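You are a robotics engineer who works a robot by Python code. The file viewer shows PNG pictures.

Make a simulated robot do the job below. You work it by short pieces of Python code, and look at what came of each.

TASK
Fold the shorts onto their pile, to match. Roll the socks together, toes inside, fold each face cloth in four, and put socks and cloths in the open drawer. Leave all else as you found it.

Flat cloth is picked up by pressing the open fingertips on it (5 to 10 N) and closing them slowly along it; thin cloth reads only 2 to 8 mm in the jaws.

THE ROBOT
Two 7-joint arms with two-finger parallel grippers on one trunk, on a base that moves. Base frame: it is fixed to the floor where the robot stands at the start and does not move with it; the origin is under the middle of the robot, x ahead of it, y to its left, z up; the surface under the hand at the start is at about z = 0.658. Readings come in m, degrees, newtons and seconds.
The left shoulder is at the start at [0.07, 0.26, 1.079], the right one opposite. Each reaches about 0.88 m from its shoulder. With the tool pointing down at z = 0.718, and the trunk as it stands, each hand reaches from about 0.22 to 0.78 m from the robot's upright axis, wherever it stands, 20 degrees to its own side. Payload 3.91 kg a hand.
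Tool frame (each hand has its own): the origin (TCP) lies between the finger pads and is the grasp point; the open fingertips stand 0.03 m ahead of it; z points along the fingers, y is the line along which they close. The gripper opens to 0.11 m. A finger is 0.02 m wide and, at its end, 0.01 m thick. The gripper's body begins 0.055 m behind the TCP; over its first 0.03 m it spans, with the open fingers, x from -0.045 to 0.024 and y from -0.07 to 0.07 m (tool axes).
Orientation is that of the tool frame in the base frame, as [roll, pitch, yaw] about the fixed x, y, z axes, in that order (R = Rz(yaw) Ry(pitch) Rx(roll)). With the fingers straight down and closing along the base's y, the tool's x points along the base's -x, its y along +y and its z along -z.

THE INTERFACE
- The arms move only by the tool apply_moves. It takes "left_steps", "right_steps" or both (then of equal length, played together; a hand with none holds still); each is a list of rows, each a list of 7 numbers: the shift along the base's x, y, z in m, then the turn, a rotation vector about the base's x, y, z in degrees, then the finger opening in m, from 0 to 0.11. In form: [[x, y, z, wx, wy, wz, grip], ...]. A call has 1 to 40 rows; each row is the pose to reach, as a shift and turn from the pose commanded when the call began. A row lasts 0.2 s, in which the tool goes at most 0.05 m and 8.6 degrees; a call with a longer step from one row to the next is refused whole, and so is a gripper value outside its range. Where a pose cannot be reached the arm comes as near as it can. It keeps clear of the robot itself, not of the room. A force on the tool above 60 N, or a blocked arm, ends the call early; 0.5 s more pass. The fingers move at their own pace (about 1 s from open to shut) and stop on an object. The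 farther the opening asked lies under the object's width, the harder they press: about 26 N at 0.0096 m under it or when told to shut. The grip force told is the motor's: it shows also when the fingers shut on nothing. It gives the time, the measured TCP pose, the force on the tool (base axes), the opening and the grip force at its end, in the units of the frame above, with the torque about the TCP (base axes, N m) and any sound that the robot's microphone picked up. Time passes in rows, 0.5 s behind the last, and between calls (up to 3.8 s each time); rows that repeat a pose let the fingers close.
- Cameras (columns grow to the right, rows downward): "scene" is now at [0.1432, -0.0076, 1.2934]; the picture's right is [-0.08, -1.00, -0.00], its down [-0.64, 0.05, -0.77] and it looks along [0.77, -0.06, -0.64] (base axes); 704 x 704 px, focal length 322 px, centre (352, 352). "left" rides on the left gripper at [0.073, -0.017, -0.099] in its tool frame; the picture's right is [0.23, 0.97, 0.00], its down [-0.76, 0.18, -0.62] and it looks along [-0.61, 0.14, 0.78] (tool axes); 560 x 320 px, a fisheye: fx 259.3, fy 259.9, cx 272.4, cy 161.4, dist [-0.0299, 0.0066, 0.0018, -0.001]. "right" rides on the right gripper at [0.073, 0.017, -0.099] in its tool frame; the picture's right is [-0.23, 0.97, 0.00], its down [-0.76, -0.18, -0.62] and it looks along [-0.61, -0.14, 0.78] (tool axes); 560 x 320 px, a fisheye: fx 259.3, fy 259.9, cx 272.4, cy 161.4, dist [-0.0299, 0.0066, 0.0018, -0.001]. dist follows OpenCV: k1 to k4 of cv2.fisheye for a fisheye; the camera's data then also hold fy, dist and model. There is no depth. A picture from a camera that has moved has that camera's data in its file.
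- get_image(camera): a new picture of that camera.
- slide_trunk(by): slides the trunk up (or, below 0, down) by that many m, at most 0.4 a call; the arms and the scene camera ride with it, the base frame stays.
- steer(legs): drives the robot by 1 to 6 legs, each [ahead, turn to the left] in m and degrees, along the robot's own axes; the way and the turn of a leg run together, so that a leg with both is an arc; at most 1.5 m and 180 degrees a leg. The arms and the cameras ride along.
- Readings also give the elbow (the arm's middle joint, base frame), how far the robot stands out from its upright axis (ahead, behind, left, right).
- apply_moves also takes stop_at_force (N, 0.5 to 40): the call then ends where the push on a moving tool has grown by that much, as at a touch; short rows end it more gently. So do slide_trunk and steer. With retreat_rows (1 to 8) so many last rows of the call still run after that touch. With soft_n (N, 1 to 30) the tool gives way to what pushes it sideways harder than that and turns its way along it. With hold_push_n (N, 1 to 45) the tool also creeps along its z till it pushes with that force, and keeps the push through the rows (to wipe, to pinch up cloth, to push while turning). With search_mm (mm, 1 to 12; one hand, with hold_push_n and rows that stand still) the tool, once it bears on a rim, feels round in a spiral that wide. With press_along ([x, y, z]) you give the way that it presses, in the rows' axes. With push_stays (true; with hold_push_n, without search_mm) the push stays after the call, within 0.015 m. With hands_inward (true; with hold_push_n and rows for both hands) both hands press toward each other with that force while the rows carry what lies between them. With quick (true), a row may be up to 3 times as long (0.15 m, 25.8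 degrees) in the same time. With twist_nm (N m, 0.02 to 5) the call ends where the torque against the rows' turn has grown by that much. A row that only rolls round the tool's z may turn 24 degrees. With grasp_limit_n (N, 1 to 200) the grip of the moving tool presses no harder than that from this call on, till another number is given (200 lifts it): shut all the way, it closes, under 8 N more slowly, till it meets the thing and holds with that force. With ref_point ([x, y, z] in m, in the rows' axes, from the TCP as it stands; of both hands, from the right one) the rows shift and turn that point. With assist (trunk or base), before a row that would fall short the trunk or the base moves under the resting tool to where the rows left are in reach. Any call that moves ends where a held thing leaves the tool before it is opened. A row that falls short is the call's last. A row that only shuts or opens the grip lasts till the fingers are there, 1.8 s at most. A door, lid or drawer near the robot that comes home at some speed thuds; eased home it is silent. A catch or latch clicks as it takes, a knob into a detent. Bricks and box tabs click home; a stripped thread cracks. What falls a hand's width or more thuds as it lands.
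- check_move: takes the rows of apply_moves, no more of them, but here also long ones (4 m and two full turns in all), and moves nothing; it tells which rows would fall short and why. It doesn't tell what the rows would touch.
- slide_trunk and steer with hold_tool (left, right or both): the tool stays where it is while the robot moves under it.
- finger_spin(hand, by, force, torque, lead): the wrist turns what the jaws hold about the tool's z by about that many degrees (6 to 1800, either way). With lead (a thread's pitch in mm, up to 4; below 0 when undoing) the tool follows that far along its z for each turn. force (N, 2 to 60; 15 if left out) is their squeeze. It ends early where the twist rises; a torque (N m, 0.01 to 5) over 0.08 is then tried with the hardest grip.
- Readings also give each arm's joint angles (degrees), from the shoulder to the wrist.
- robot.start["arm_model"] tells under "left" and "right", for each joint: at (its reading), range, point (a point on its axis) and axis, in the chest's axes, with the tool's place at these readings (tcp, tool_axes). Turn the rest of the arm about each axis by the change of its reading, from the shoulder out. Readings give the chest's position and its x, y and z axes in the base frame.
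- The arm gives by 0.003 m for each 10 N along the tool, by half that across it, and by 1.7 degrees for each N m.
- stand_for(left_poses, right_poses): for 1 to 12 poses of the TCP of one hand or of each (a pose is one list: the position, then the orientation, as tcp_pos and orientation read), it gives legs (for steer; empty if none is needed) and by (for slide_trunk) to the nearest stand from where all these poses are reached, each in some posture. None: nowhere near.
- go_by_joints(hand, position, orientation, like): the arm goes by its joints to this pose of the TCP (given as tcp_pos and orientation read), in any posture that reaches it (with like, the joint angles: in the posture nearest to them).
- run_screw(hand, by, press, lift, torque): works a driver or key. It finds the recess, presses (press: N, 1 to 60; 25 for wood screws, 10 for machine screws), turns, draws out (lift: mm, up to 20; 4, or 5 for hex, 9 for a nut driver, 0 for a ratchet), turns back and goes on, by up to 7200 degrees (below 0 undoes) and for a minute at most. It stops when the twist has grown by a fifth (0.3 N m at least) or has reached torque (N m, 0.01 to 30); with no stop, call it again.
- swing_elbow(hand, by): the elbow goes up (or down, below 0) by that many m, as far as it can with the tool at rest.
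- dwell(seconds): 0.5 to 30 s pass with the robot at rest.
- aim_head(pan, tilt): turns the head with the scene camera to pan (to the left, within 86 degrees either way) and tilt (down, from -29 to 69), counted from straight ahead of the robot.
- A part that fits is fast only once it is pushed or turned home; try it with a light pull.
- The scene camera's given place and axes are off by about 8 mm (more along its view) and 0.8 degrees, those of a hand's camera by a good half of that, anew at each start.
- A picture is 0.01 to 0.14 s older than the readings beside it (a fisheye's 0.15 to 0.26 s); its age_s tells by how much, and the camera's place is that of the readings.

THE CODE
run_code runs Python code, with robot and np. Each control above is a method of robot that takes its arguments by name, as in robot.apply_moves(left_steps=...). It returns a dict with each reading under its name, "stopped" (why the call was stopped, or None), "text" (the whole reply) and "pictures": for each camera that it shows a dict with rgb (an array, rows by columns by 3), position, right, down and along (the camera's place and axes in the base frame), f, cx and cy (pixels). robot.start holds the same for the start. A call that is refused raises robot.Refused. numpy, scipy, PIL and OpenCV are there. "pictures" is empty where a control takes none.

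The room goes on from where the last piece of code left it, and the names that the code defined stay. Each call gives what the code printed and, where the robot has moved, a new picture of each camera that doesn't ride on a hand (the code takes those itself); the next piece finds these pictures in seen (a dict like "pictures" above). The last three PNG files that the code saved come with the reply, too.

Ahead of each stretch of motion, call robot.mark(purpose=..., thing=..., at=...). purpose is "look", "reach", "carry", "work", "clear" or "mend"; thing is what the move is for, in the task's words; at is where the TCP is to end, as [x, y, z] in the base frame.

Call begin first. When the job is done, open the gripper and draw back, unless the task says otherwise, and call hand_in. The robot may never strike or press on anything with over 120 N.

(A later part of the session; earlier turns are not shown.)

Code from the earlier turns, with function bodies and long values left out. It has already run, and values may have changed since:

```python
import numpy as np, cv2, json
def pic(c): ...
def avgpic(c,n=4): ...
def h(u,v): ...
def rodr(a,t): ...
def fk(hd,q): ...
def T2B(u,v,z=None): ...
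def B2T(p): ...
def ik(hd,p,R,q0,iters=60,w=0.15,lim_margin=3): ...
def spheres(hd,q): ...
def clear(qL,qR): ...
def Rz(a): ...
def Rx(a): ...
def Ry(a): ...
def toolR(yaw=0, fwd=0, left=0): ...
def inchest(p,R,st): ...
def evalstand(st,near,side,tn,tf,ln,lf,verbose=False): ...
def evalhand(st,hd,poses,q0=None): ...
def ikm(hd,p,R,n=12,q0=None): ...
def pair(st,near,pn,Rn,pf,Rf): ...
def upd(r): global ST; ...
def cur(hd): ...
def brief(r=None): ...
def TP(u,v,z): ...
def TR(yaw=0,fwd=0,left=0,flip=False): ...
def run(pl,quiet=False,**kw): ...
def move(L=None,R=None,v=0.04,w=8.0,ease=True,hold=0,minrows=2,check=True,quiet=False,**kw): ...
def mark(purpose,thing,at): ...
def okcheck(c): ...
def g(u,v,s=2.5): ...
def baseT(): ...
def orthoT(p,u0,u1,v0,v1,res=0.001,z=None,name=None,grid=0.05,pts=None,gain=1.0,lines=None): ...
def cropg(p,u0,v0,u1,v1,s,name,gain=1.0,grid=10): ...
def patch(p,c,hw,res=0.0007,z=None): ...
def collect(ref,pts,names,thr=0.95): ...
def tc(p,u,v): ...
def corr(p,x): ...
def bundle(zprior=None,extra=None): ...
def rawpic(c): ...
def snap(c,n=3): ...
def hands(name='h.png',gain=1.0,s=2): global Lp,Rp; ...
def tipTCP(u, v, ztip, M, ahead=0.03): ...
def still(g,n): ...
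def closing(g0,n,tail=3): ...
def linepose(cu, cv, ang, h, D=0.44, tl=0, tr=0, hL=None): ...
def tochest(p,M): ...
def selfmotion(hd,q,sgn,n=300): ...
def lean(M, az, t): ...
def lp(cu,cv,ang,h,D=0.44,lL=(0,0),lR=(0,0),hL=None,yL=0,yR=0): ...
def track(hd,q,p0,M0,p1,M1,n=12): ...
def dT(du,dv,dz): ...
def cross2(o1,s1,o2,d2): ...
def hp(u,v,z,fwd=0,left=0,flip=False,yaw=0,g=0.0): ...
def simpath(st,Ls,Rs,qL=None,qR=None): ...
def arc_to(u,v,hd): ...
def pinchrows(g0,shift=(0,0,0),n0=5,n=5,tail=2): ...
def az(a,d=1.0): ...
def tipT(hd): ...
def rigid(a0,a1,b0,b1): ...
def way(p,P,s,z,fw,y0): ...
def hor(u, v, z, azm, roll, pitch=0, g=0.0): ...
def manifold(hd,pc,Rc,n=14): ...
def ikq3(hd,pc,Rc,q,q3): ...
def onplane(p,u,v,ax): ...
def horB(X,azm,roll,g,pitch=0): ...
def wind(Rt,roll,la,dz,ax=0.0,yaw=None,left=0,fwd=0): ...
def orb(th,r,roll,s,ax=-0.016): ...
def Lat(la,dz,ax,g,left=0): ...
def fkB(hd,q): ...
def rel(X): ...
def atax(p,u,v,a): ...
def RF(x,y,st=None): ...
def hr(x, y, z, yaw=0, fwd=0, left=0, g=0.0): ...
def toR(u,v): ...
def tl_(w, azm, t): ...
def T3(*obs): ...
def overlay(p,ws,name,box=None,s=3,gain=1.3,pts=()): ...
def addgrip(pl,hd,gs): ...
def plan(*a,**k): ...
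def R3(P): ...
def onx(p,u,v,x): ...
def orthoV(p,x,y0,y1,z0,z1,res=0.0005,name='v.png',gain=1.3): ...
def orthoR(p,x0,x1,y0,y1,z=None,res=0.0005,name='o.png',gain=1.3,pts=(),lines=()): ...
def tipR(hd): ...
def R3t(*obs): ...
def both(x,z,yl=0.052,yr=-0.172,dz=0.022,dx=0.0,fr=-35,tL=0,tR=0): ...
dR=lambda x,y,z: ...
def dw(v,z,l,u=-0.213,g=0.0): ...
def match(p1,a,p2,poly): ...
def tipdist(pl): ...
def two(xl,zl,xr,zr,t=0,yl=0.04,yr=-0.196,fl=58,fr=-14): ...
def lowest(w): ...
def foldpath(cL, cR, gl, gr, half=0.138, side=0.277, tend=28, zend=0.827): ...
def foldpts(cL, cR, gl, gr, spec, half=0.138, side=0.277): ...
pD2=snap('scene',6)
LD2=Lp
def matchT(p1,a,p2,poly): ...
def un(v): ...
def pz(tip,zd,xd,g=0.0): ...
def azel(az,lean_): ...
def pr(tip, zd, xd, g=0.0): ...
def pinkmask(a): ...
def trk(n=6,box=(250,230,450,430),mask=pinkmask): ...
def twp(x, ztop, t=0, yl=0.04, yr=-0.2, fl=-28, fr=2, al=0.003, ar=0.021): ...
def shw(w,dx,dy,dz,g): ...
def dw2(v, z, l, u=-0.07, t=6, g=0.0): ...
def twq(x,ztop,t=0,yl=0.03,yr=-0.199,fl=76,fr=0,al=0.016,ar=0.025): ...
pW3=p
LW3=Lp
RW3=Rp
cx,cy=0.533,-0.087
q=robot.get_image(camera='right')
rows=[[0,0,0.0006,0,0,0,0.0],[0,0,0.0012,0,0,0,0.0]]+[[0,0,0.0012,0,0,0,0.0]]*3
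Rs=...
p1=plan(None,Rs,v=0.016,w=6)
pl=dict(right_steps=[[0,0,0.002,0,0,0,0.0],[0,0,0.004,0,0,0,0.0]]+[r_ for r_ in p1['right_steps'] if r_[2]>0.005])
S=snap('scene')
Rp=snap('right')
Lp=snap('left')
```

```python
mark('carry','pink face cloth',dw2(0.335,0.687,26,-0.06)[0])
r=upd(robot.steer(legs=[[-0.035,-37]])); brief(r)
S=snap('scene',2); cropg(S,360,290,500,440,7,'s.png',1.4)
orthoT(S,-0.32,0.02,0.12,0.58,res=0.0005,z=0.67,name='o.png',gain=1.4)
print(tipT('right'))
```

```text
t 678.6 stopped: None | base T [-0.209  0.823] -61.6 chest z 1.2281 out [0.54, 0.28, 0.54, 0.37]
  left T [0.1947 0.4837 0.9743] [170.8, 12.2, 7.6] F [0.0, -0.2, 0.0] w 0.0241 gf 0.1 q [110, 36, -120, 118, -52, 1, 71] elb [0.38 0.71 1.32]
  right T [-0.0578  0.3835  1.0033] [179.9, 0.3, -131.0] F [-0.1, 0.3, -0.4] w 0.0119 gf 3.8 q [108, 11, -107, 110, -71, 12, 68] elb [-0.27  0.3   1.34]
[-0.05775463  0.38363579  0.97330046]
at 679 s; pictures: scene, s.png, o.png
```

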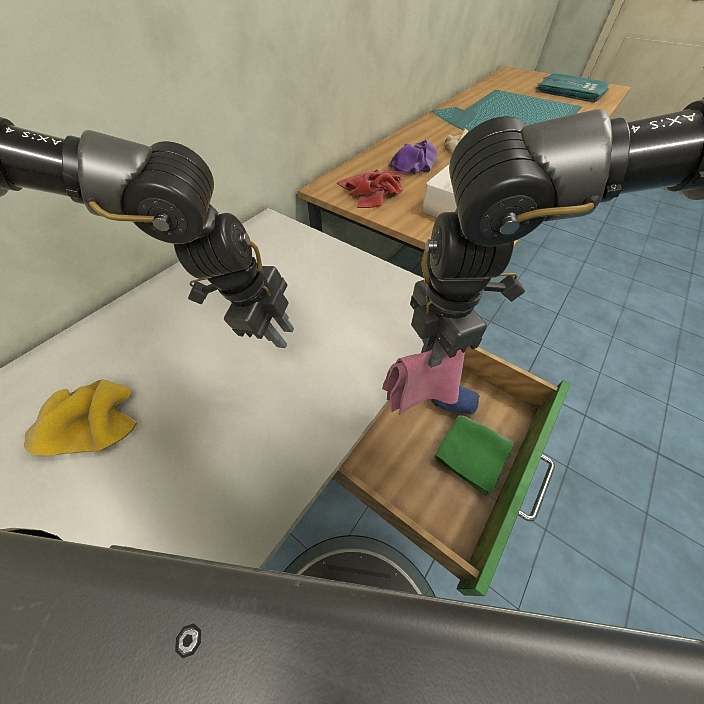

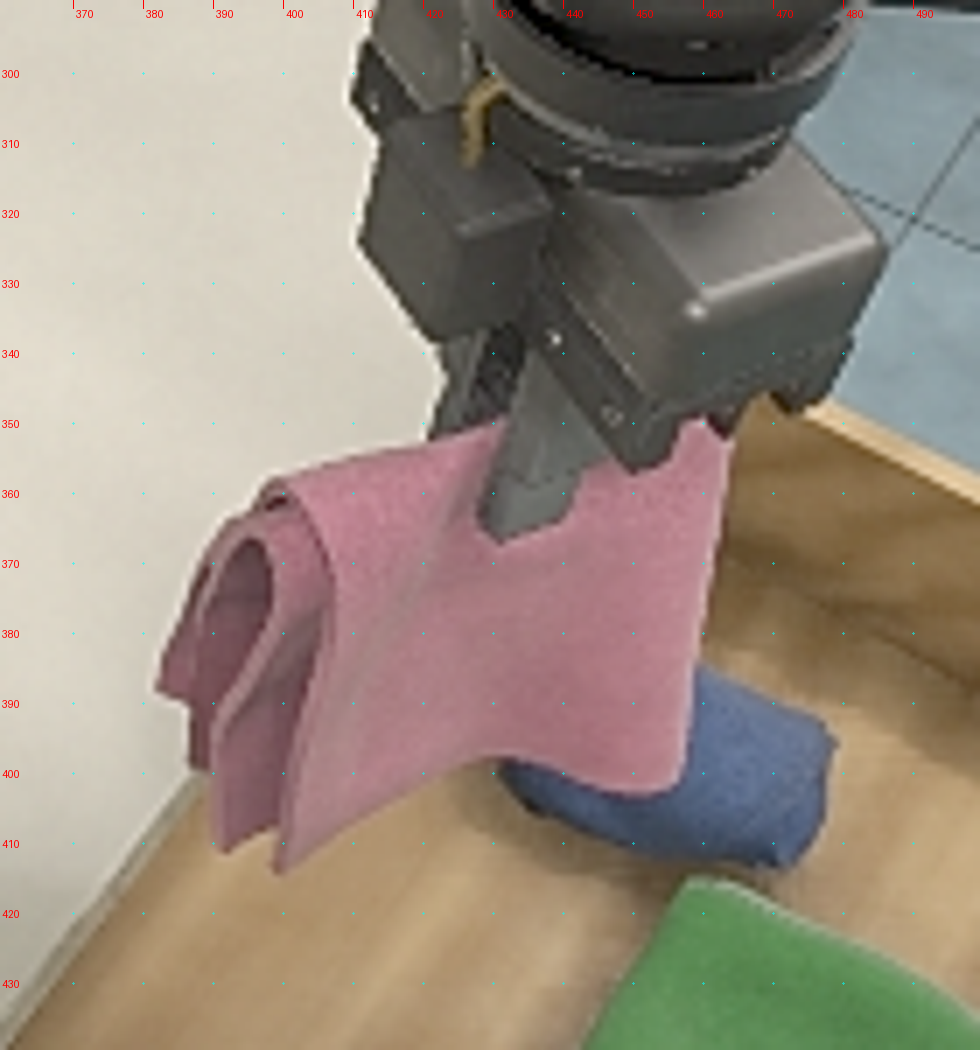

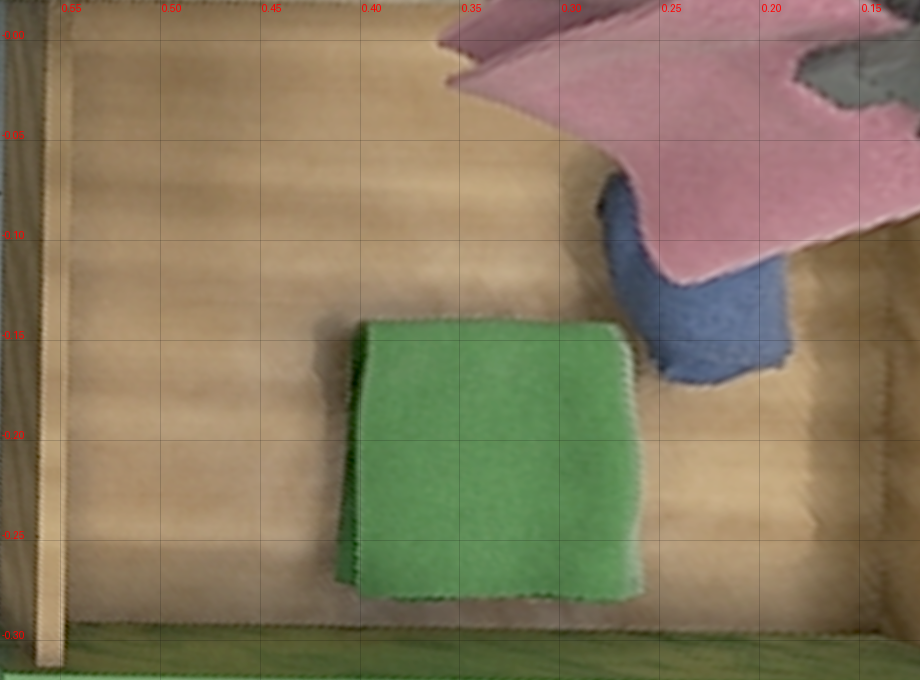

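```python
Rs=[hp(-0.085,0.425,0.94,flip=True,yaw=-150),dw2(0.468,0.89,8,-0.092,4),dw2(0.498,0.825,12,-0.088),dw2(0.505,0.788,14,-0.082),dw2(0.482,0.763,17,-0.077),dw2(0.44,0.746,20,-0.072),dw2(0.398,0.725,22,-0.065),dw2(0.368,0.711,23,-0.061),dw2(0.343,0.699,24,-0.06)]
pl=plan(None,Rs,v=0.02,w=7); c=robot.check_move(**pl); print(len(pl['right_steps']),c['text'][:300])
if okcheck(c):
    r=run(pl)
    S=snap('scene'); Rp=snap('right'); cropg(S,340,330,520,520,6,'s.png',1.5); cropg(Rp,80,0,480,220,3,'r.png',1.2)
    orthoT(S,-0.32,0.02,0.12,0.58,res=0.0005,z=0.675,name='o.png',gain=1.4)
```

```text
26 every row is in reach
t 685.1 stopped: None | base T [-0.209  0.823] -61.6 chest z 1.2273 out [0.62, 0.28, 0.54, 0.39]
  left T [0.1953 0.484  0.9742] [170.8, 12.3, 7.6] F [-0.1, -0.1, 0.0] w 0.0241 gf 0.0 q [110, 36, -120, 118, -52, 1, 71] elb [0.38 0.71 1.32]
  right T [-0.0624  0.331   0.7264] [156.2, 4.9, 168.1] F [0.2, 0.5, 0.0] w 0.0119 gf 3.6 q [74, 11, -118, 63, -52, 24, 86] elb [-0.27  0.3   1.11]
  > right joints allow a turn about the tool's z of: [110.0, -280.0]
at 685 s; pictures: scene, s.png, r.png, o.png
```

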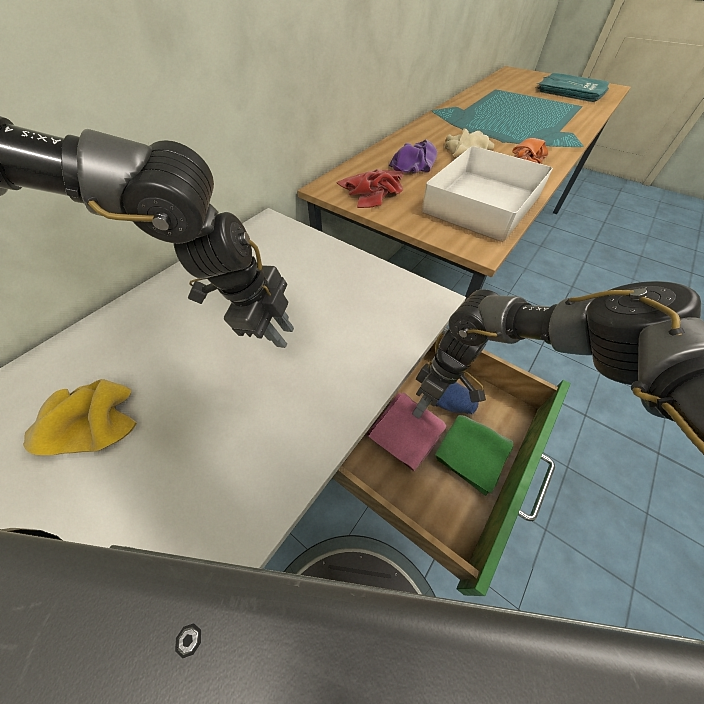

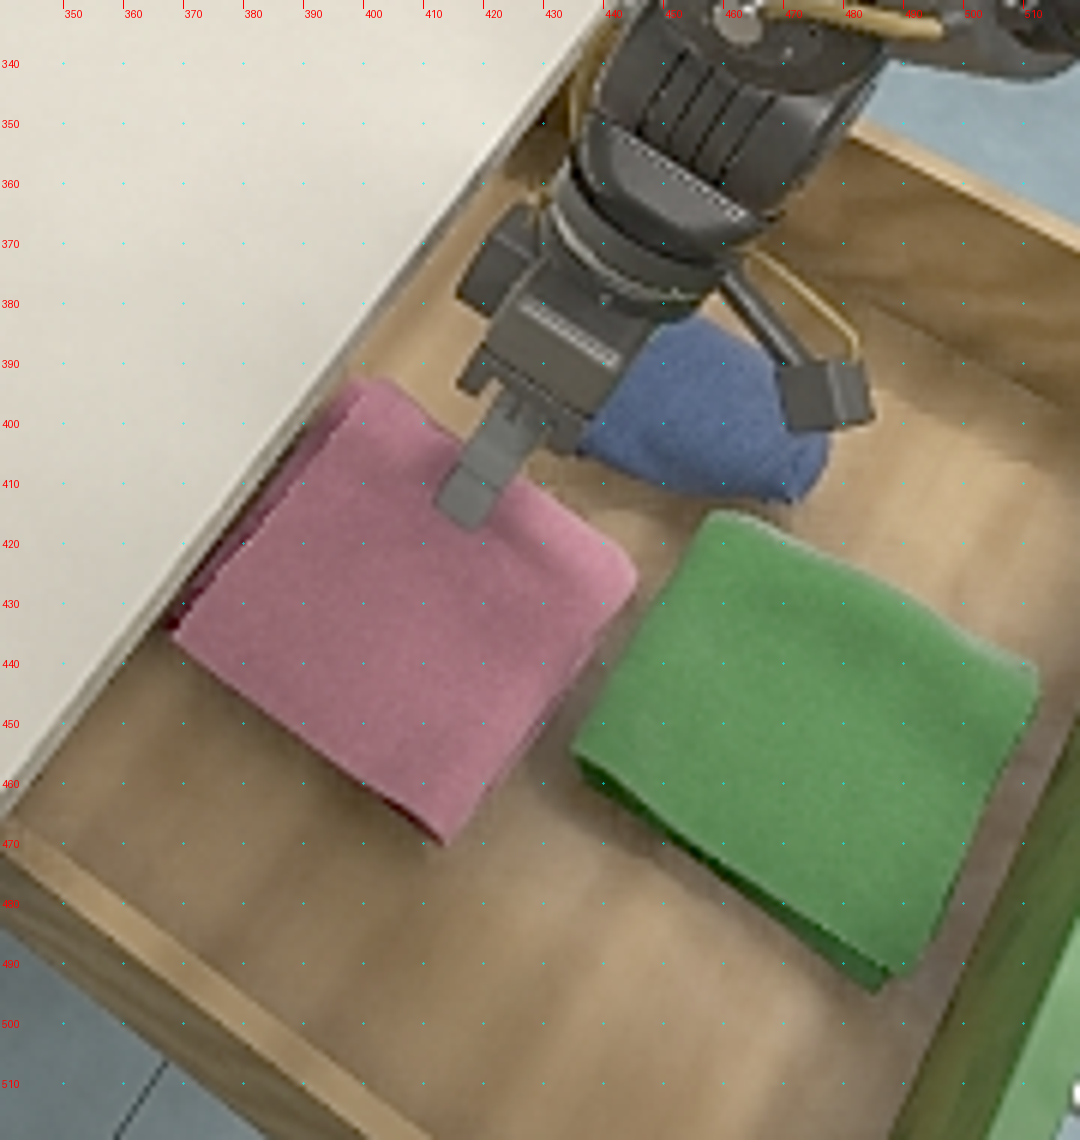

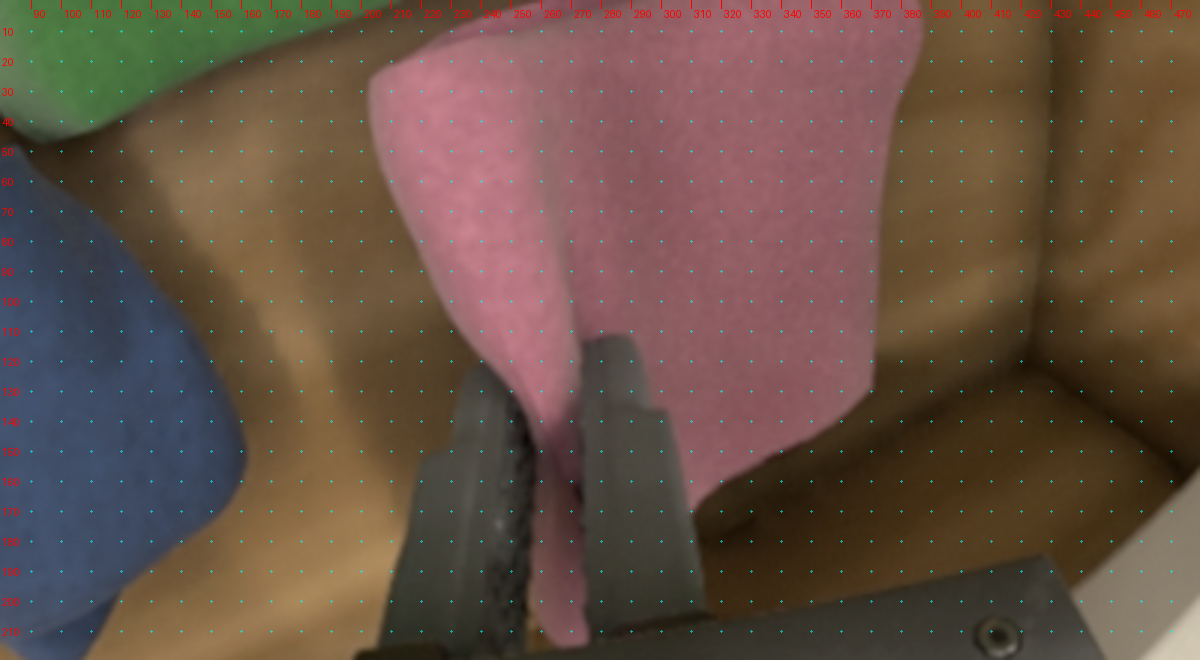

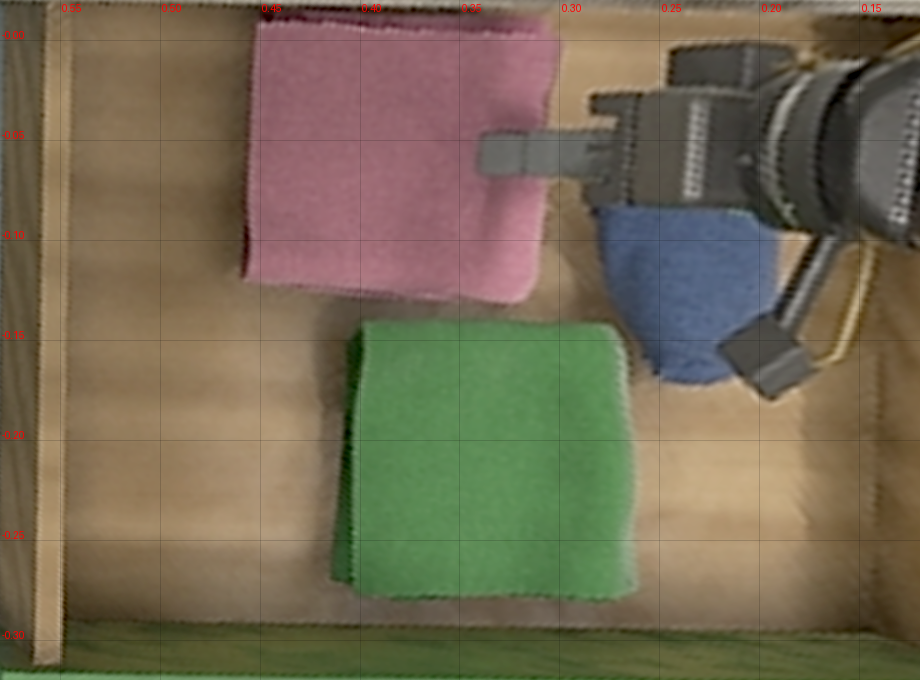

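```python
a=dw2(0.329,0.687,26,-0.06)
pl=plan(None,[a],v=0.012); pl=addgrip(pl,'right',[0.034]); r=run(pl)
Rs=[dw2(0.317,0.701,26,-0.06,g=0.034),dw2(0.299,0.737,25,-0.063,g=0.034),dw2(0.29,0.80,20,-0.075,g=0.034),dw2(0.30,0.89,12,-0.09,4,g=0.034)]
mark('clear','pink face cloth',Rs[-1][0])
r=move(None,Rs,v=0.02)
S=snap('scene'); Rp=snap('right'); cropg(S,340,330,520,520,6,'s.png',1.5); cropg(Rp,80,0,480,220,3,'r.png',1.2)
orthoT(S,-0.32,0.02,0.12,0.58,res=0.0005,z=0.672,name='o.png',gain=1.4)
```

```text
t 686.7 stopped: None | base T [-0.209  0.823] -61.6 chest z 1.2273 out [0.64, 0.28, 0.54, 0.37]
  left T [0.1951 0.484  0.9743] [170.8, 12.3, 7.6] F [0.0, -0.1, 0.0] w 0.0241 gf 0.1 q [110, 36, -120, 118, -52, 1, 71] elb [0.38 0.71 1.32]
  right T [-0.0628  0.3162  0.7138] [153.6, 4.8, 167.4] F [-0.1, 0.3, 0.0] w 0.0339 gf 0.0 q [72, 8, -121, 53, -52, 32, 82] elb [-0.26  0.31  1.1 ]
  > right joints allow a turn about the tool's z of: [120.0, -270.0]
t 689.7 stopped: None | base T [-0.209  0.823] -61.6 chest z 1.2279 out [0.6, 0.28, 0.54, 0.45]
  left T [0.195  0.4841 0.9743] [170.8, 12.3, 7.6] F [0.1, 0.0, 0.1] w 0.0241 gf 0.0 q [110, 36, -120, 118, -52, 1, 71] elb [0.38 0.71 1.32]
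  right T [-0.0924  0.2939  0.9192] [168.1, 3.8, 169.3] F [-0.1, 0.2, 0.0] w 0.0339 gf 0.1 q [97, 22, -113, 93, -64, 17, 100] elb [-0.33  0.27  1.26]
  > right joints allow a turn about the tool's z of: [80.0, -280.0]
at 690 s; pictures: scene, s.png, r.png, o.png
```

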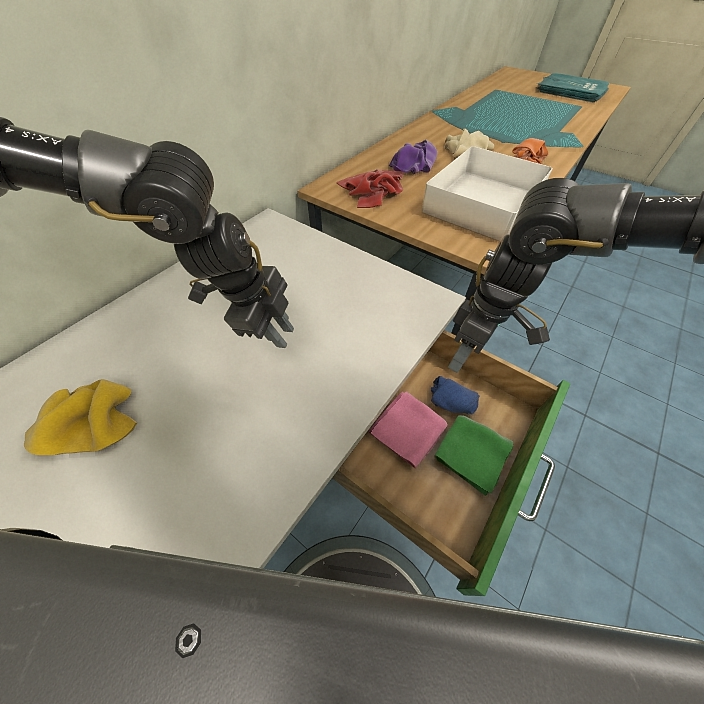

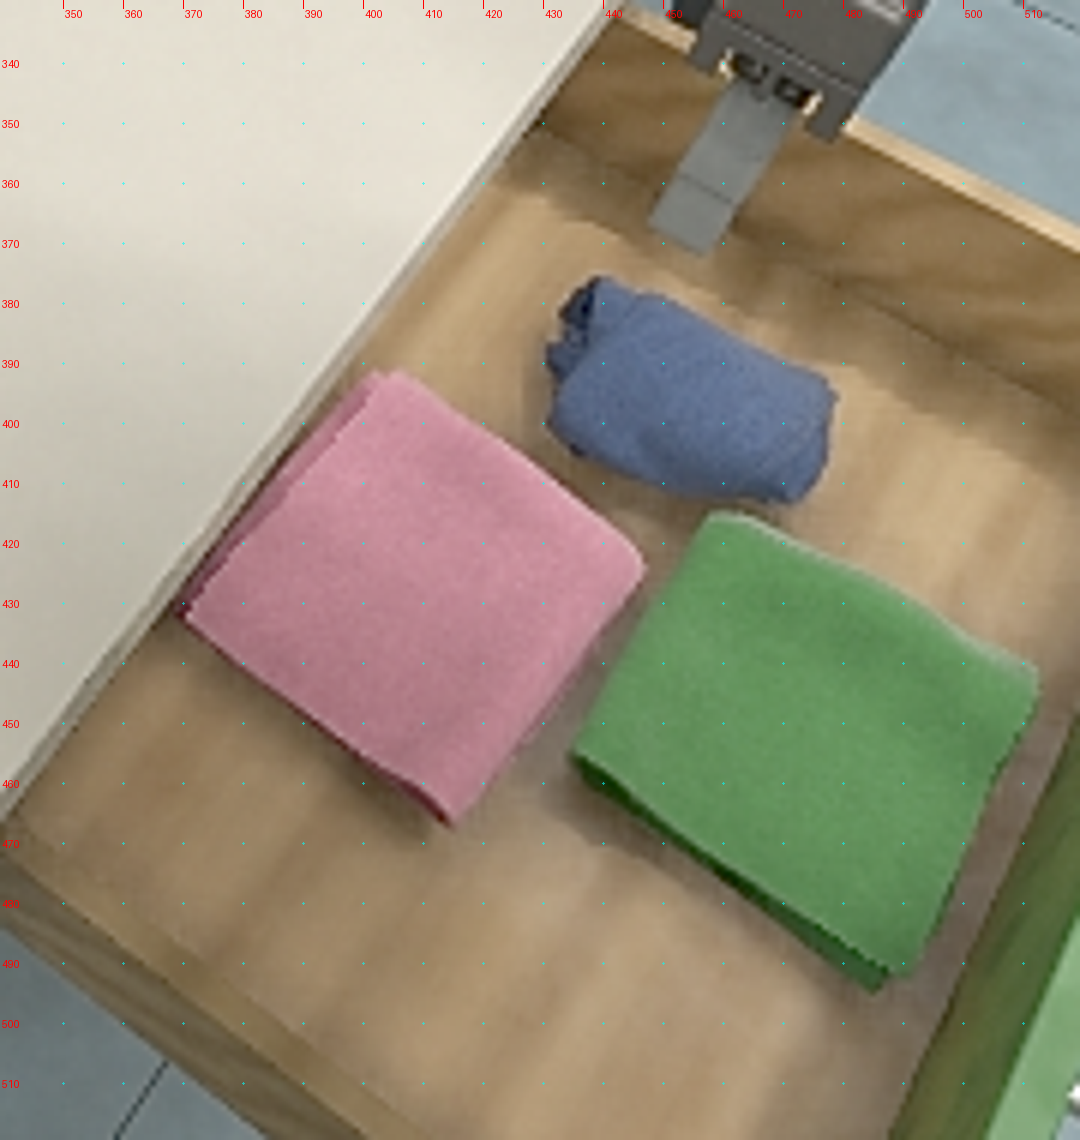

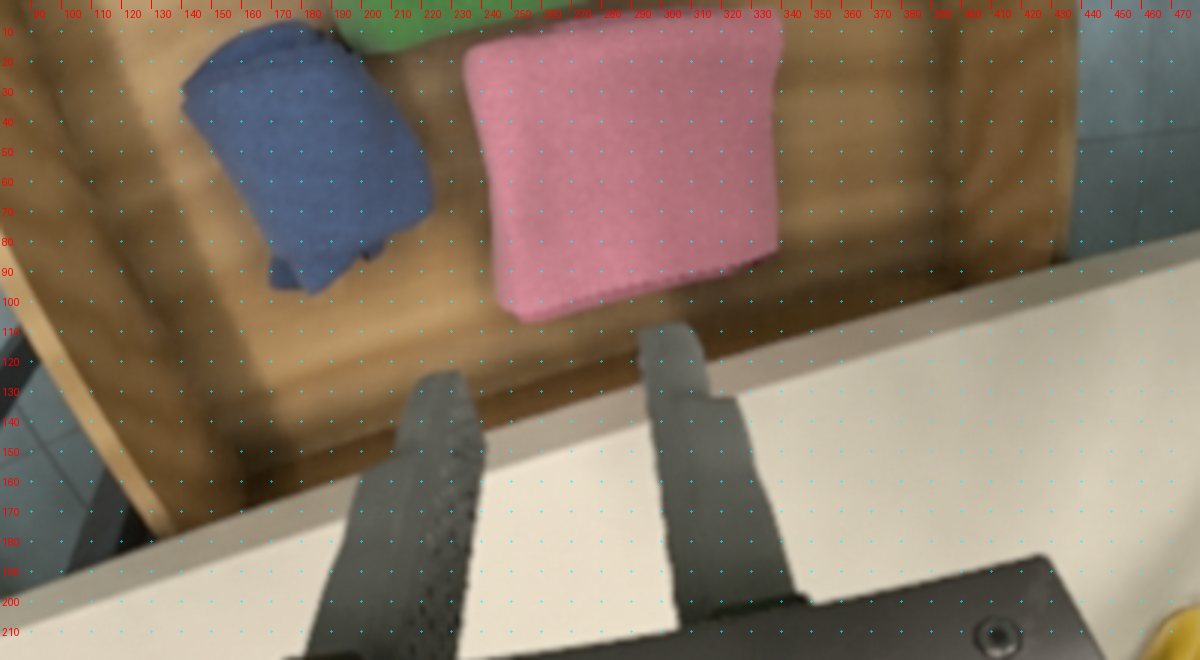

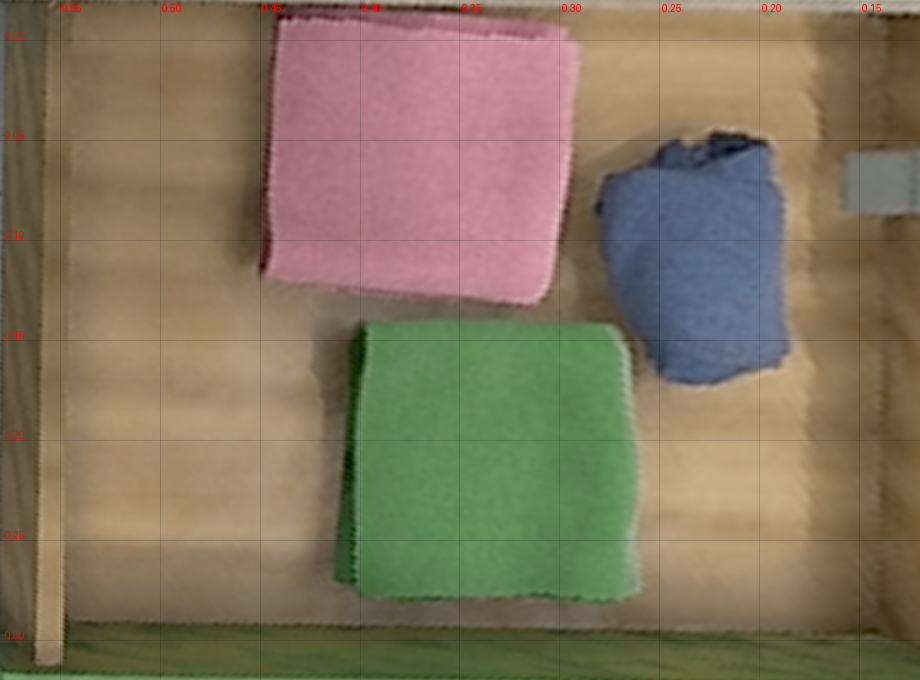

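```python
SD=snap('scene',5)
cropg(SD,15,365,150,470,8,'a.png',1.0)
cropg(pW3,220,295,320,380,10,'b.png',1.0)
cropg(LW3,0,0,560,320,2,'c.png',1.0)
print([ (n,R3(np.array(p['position'])).round(3)) for n,p in [('LW3',LW3),('pW3',pW3),('RW3',RW3),('LD2',LD2),('pD2',pD2)]])
```

```text
[('LW3', array([0.298, 0.418, 1.084])), ('pW3', array([0.132, 0.1  , 1.414])), ('RW3', array([0.567, 0.264, 1.087])), ('LD2', array([0.523, 0.218, 1.087])), ('pD2', array([0.125, 0.011, 1.415]))]
at 690 s; pictures: a.png, b.png, c.png
```

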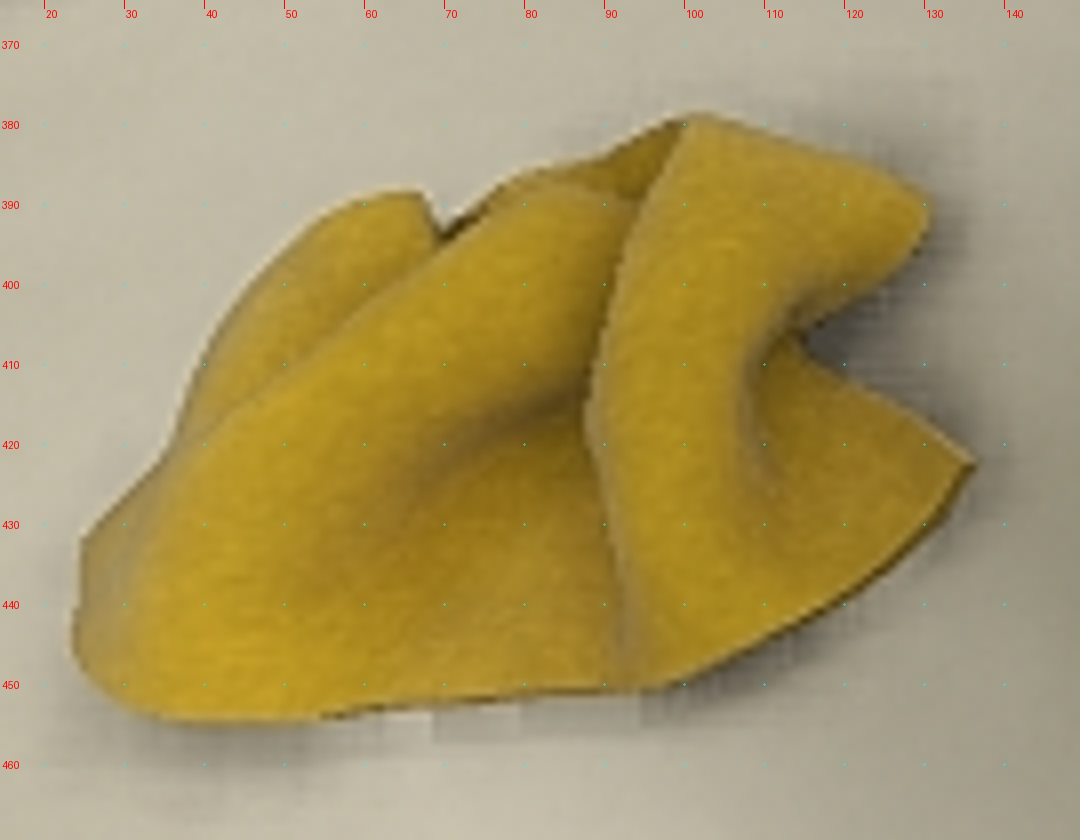

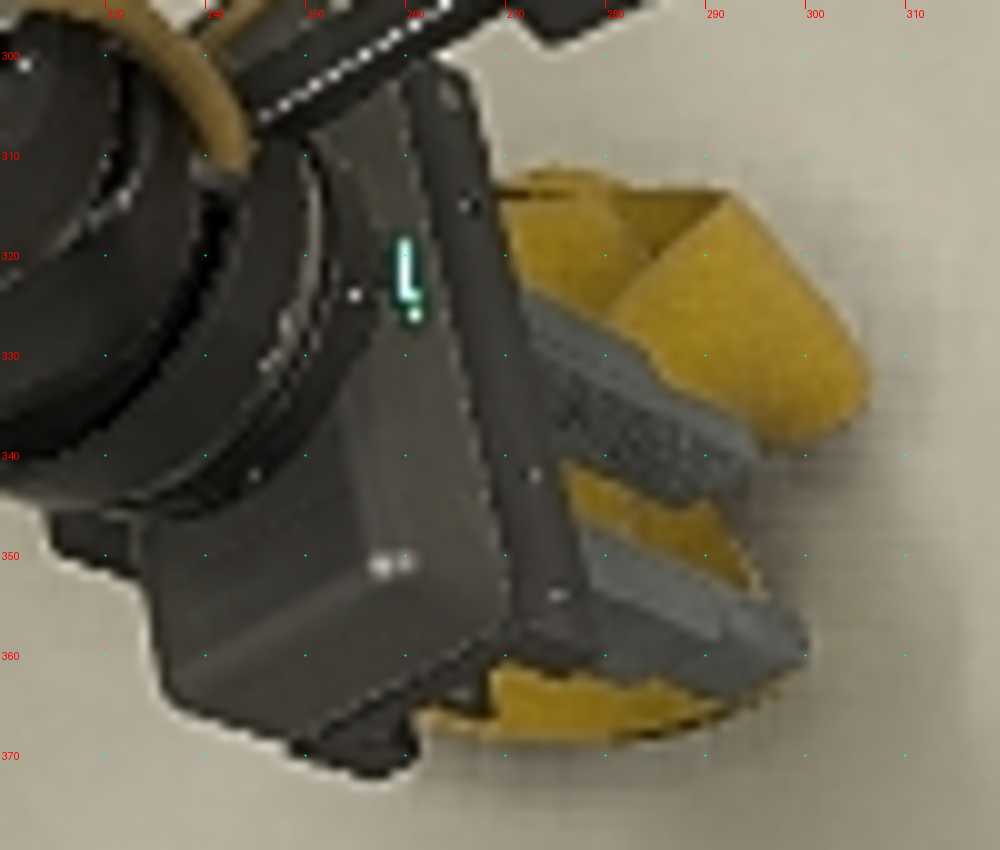

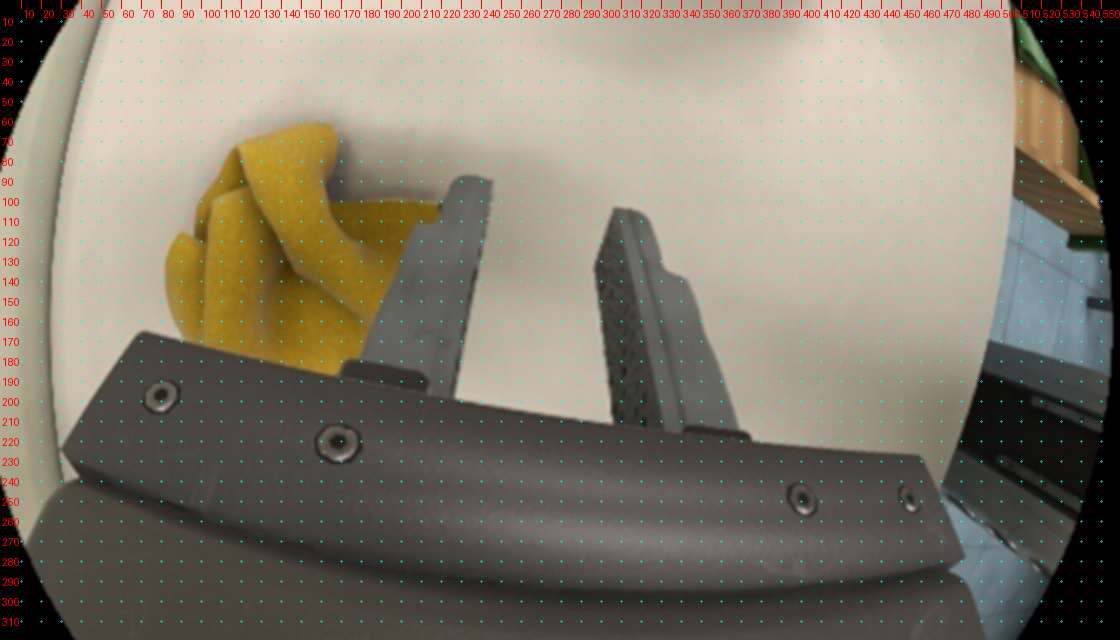

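```python
mark('reach','yellow face cloth',TP(0.46,0.8,0.86))
r=upd(robot.steer(legs=[[0.035,37]])); brief(r)
SW=snap('scene',5); hands(gain=1.1); LW=Lp; RW=Rp
cropg(SW,220,295,320,380,10,'b.png',1.0)
print(tipR('left'),tipR('right'))
```

```text
t 692.2 stopped: None | base T [-0.184  0.802] -24.9 chest z 1.2279 out [0.6, 0.28, 0.54, 0.45]
  left T [0.3438 0.7686 0.9739] [170.8, 12.3, 44.3] F [0.2, 0.0, -0.1] w 0.0241 gf 0.0 q [109, 36, -120, 118, -52, 1, 71] elb [0.35 1.05 1.32]
  right T [0.227  0.4445 0.9195] [168.0, 3.9, -153.6] F [-0.3, 0.3, 0.1] w 0.0339 gf 0.1 q [97, 22, -113, 92, -64, 17, 100] elb [0.05 0.28 1.26]
[0.4967 0.1849 0.945 ] [ 0.5191 -0.1464  0.8902]
at 692 s; pictures: scene, h.png, b.png
```

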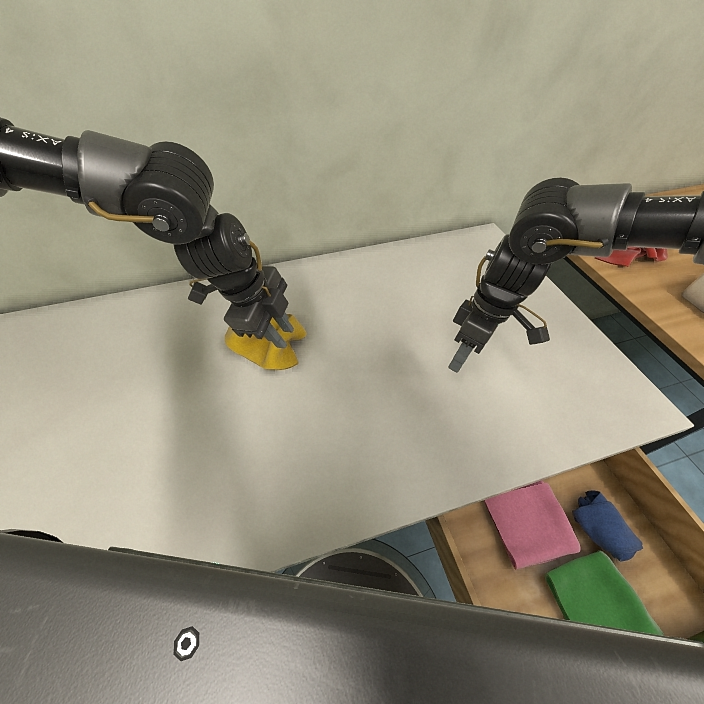

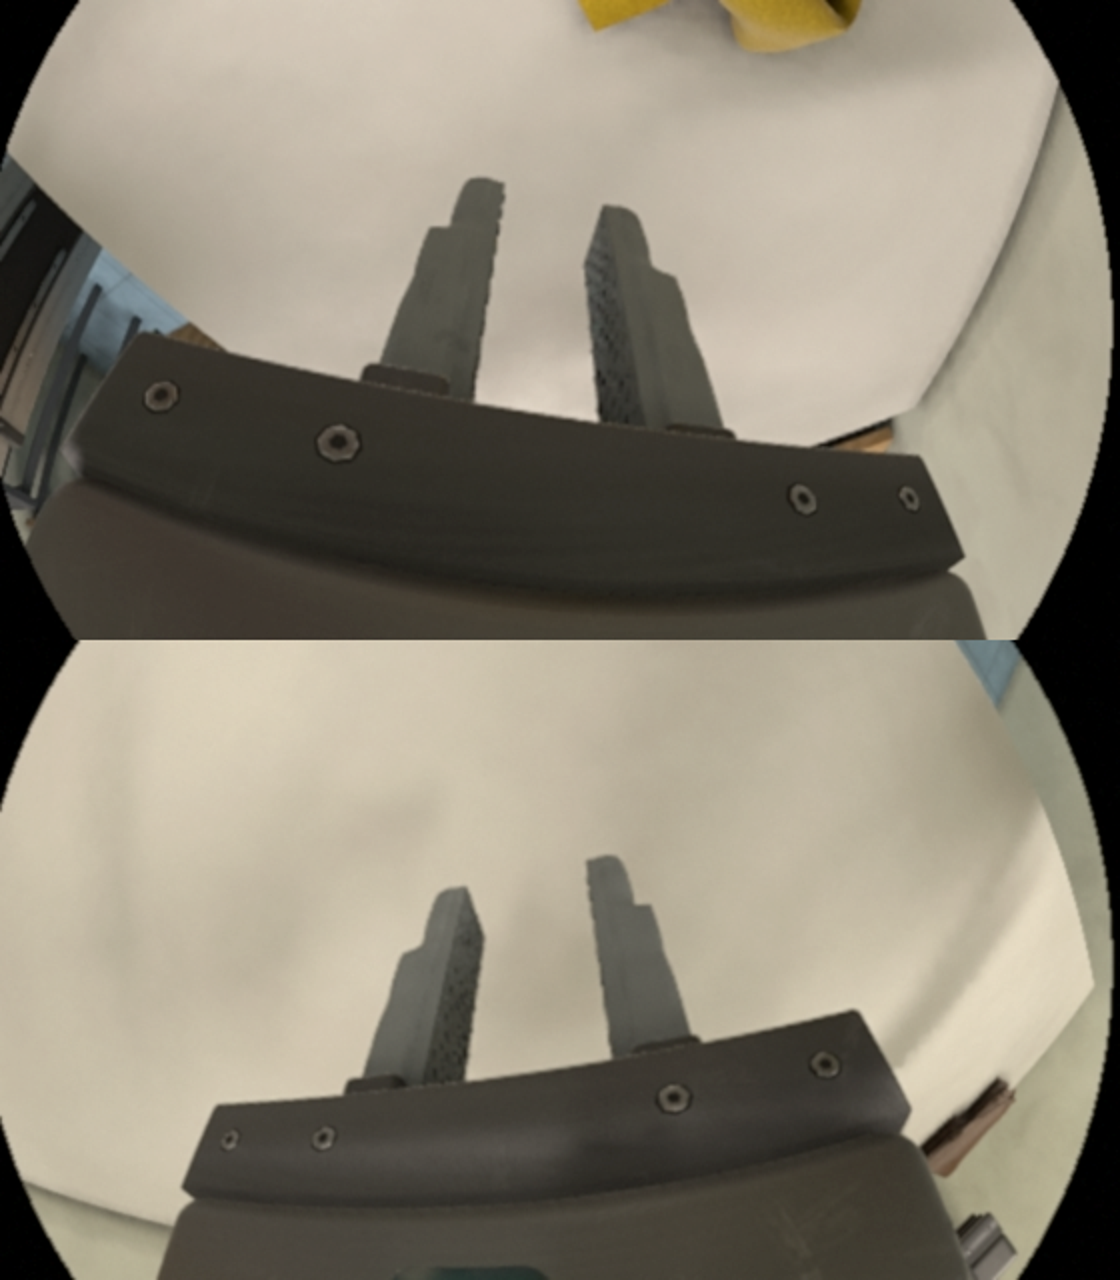

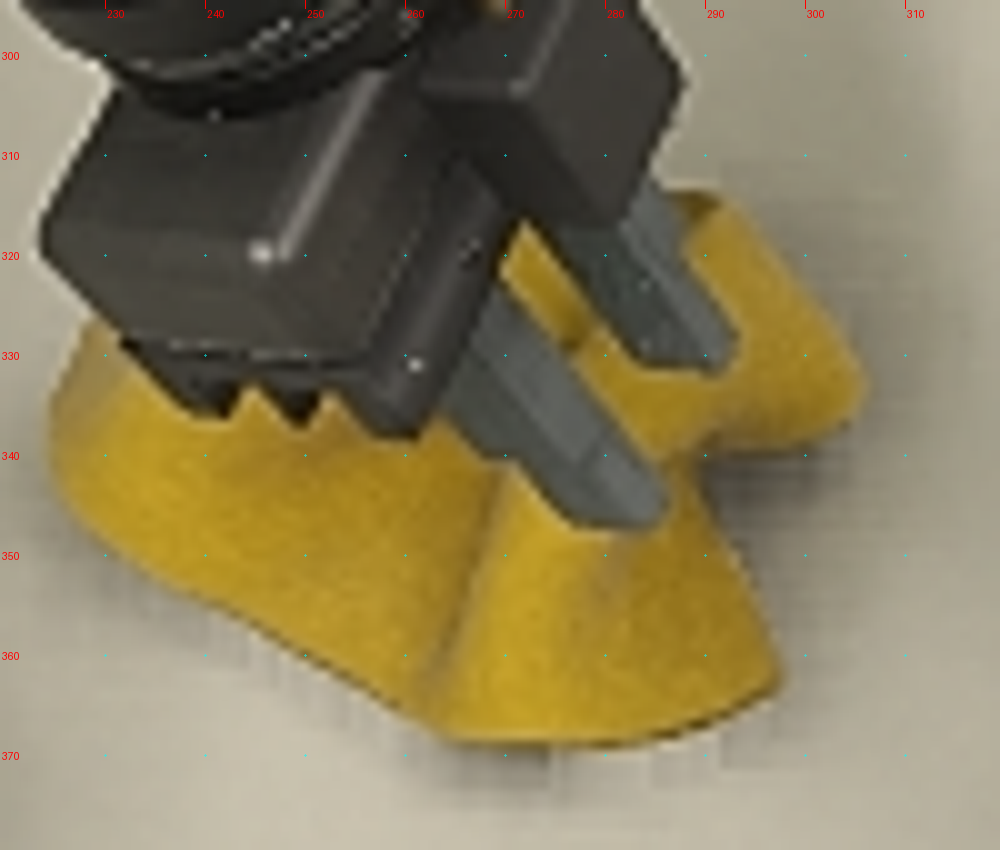

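```python
print('corner');c0=R3t((SD,136,422),(SW,297.5,362.5),(LW,297,15))
print('apex');R3t((SD,101,379),(LW3,118,73))
print('kink');R3t((SD,88,417),(LW3,147,135))
print('edge cusp');R3t((SD,94,450.5),(SW,263,368))
print('notch');R3t((SD,112,406),(SW,289,340))
for a in [(130,431),(120,440),(108,446)]:
    print(match(SD,a,SW,[(297.5,362.5),(290,367),(280,369),(270,369),(263,368)]))
orthoR(SD,0.48,0.80,0.10,0.42,z=0.815,res=0.0004)
import shutil; shutil.copy('o.png','o1.png')
orthoR(LW3,0.48,0.80,0.10,0.42,z=0.815,res=0.0004)
```

```text
corner
[0.5358 0.1907 0.8044] [0.0014 0.0003 0.0013]
apex
[0.6519 0.2262 0.8395] [0.0012 0.0012]
kink
[0.5828 0.2655 0.822 ] [0. 0.]
edge cusp
[0.4878 0.2493 0.8417] [0.0001 0.0001]
notch
[0.5759 0.2158 0.8333] [0.0002 0.0002]
(array([0.521 , 0.2025, 0.8068]), 0.0001, array([290.8, 366.6]))
(array([0.5217, 0.2295, 0.791 ]), 0.0001, array([280.5, 368.9]))
(array([0.5101, 0.2446, 0.8052]), 0.0001, array([271.5, 369. ]))
at 692 s; pictures: o1.png, o.png
```

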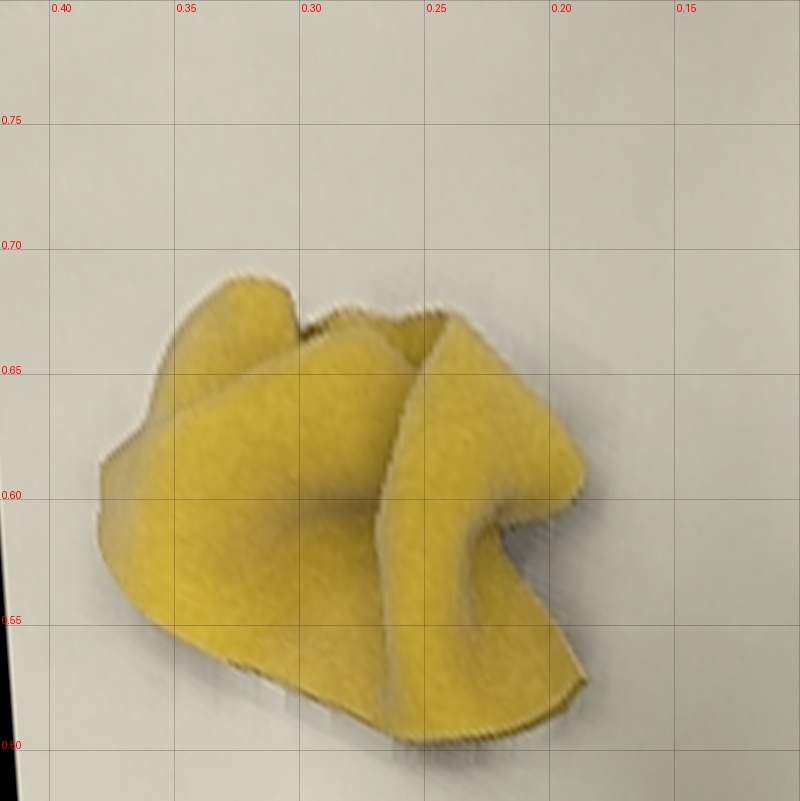

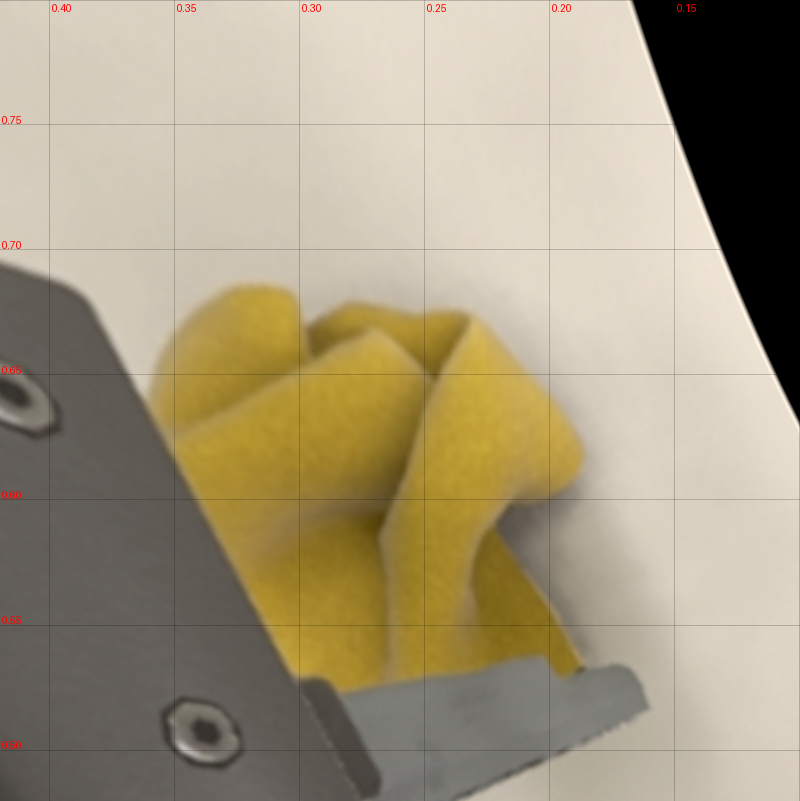

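```python
Ls=[hr(0.51,0.215,0.925,yaw=42,fwd=-6,left=-4,g=0.04),hr(0.527,0.251,0.872,yaw=0,g=0.052)]
Rs=[hr(0.50,-0.15,0.945,yaw=-106,fwd=-28,g=0.03),hr(0.48,-0.15,0.99,yaw=-95,fwd=-55,g=0.028)]
mark('reach','yellow face cloth',hr(0.527,0.251,0.808)[0])
r=move(Ls,Rs,v=0.03)
S=snap('scene'); hands(gain=1.1); 
g_=hr(0.527,0.251,0.808,yaw=0,g=0.052)
overlay(Lp,[g_],'o2.png',box=(130,0,430,220),s=4,gain=1.1)
overlay(S,[g_],'o1.png',box=(215,300,320,385),s=9,gain=1.1)
```

```text
t 695.1 stopped: None | base T [-0.184  0.802] -24.9 chest z 1.2281 out [0.62, 0.28, 0.5, 0.64]
  left T [0.3987 0.807  0.9022] [-179.7, 0.1, -34.9] F [-0.1, -0.2, 0.2] w 0.0522 gf 0.0 q [103, 28, -127, 101, -58, 6, -20] elb [0.37 1.01 1.29]
  right T [0.1754 0.4418 1.0072] [-179.8, 55.0, -129.5] F [-0.1, 0.5, 0.0] w 0.028 gf 0.1 q [88, 58, -101, 117, -29, 17, 68] elb [-0.15  0.16  1.21]
  > left joints allow a turn about the tool's z of: [150.0, -200.0]
  > right joints allow a turn about the tool's z of: [100.0, -240.0]
at 695 s; pictures: scene, h.png, o2.png, o1.png
```

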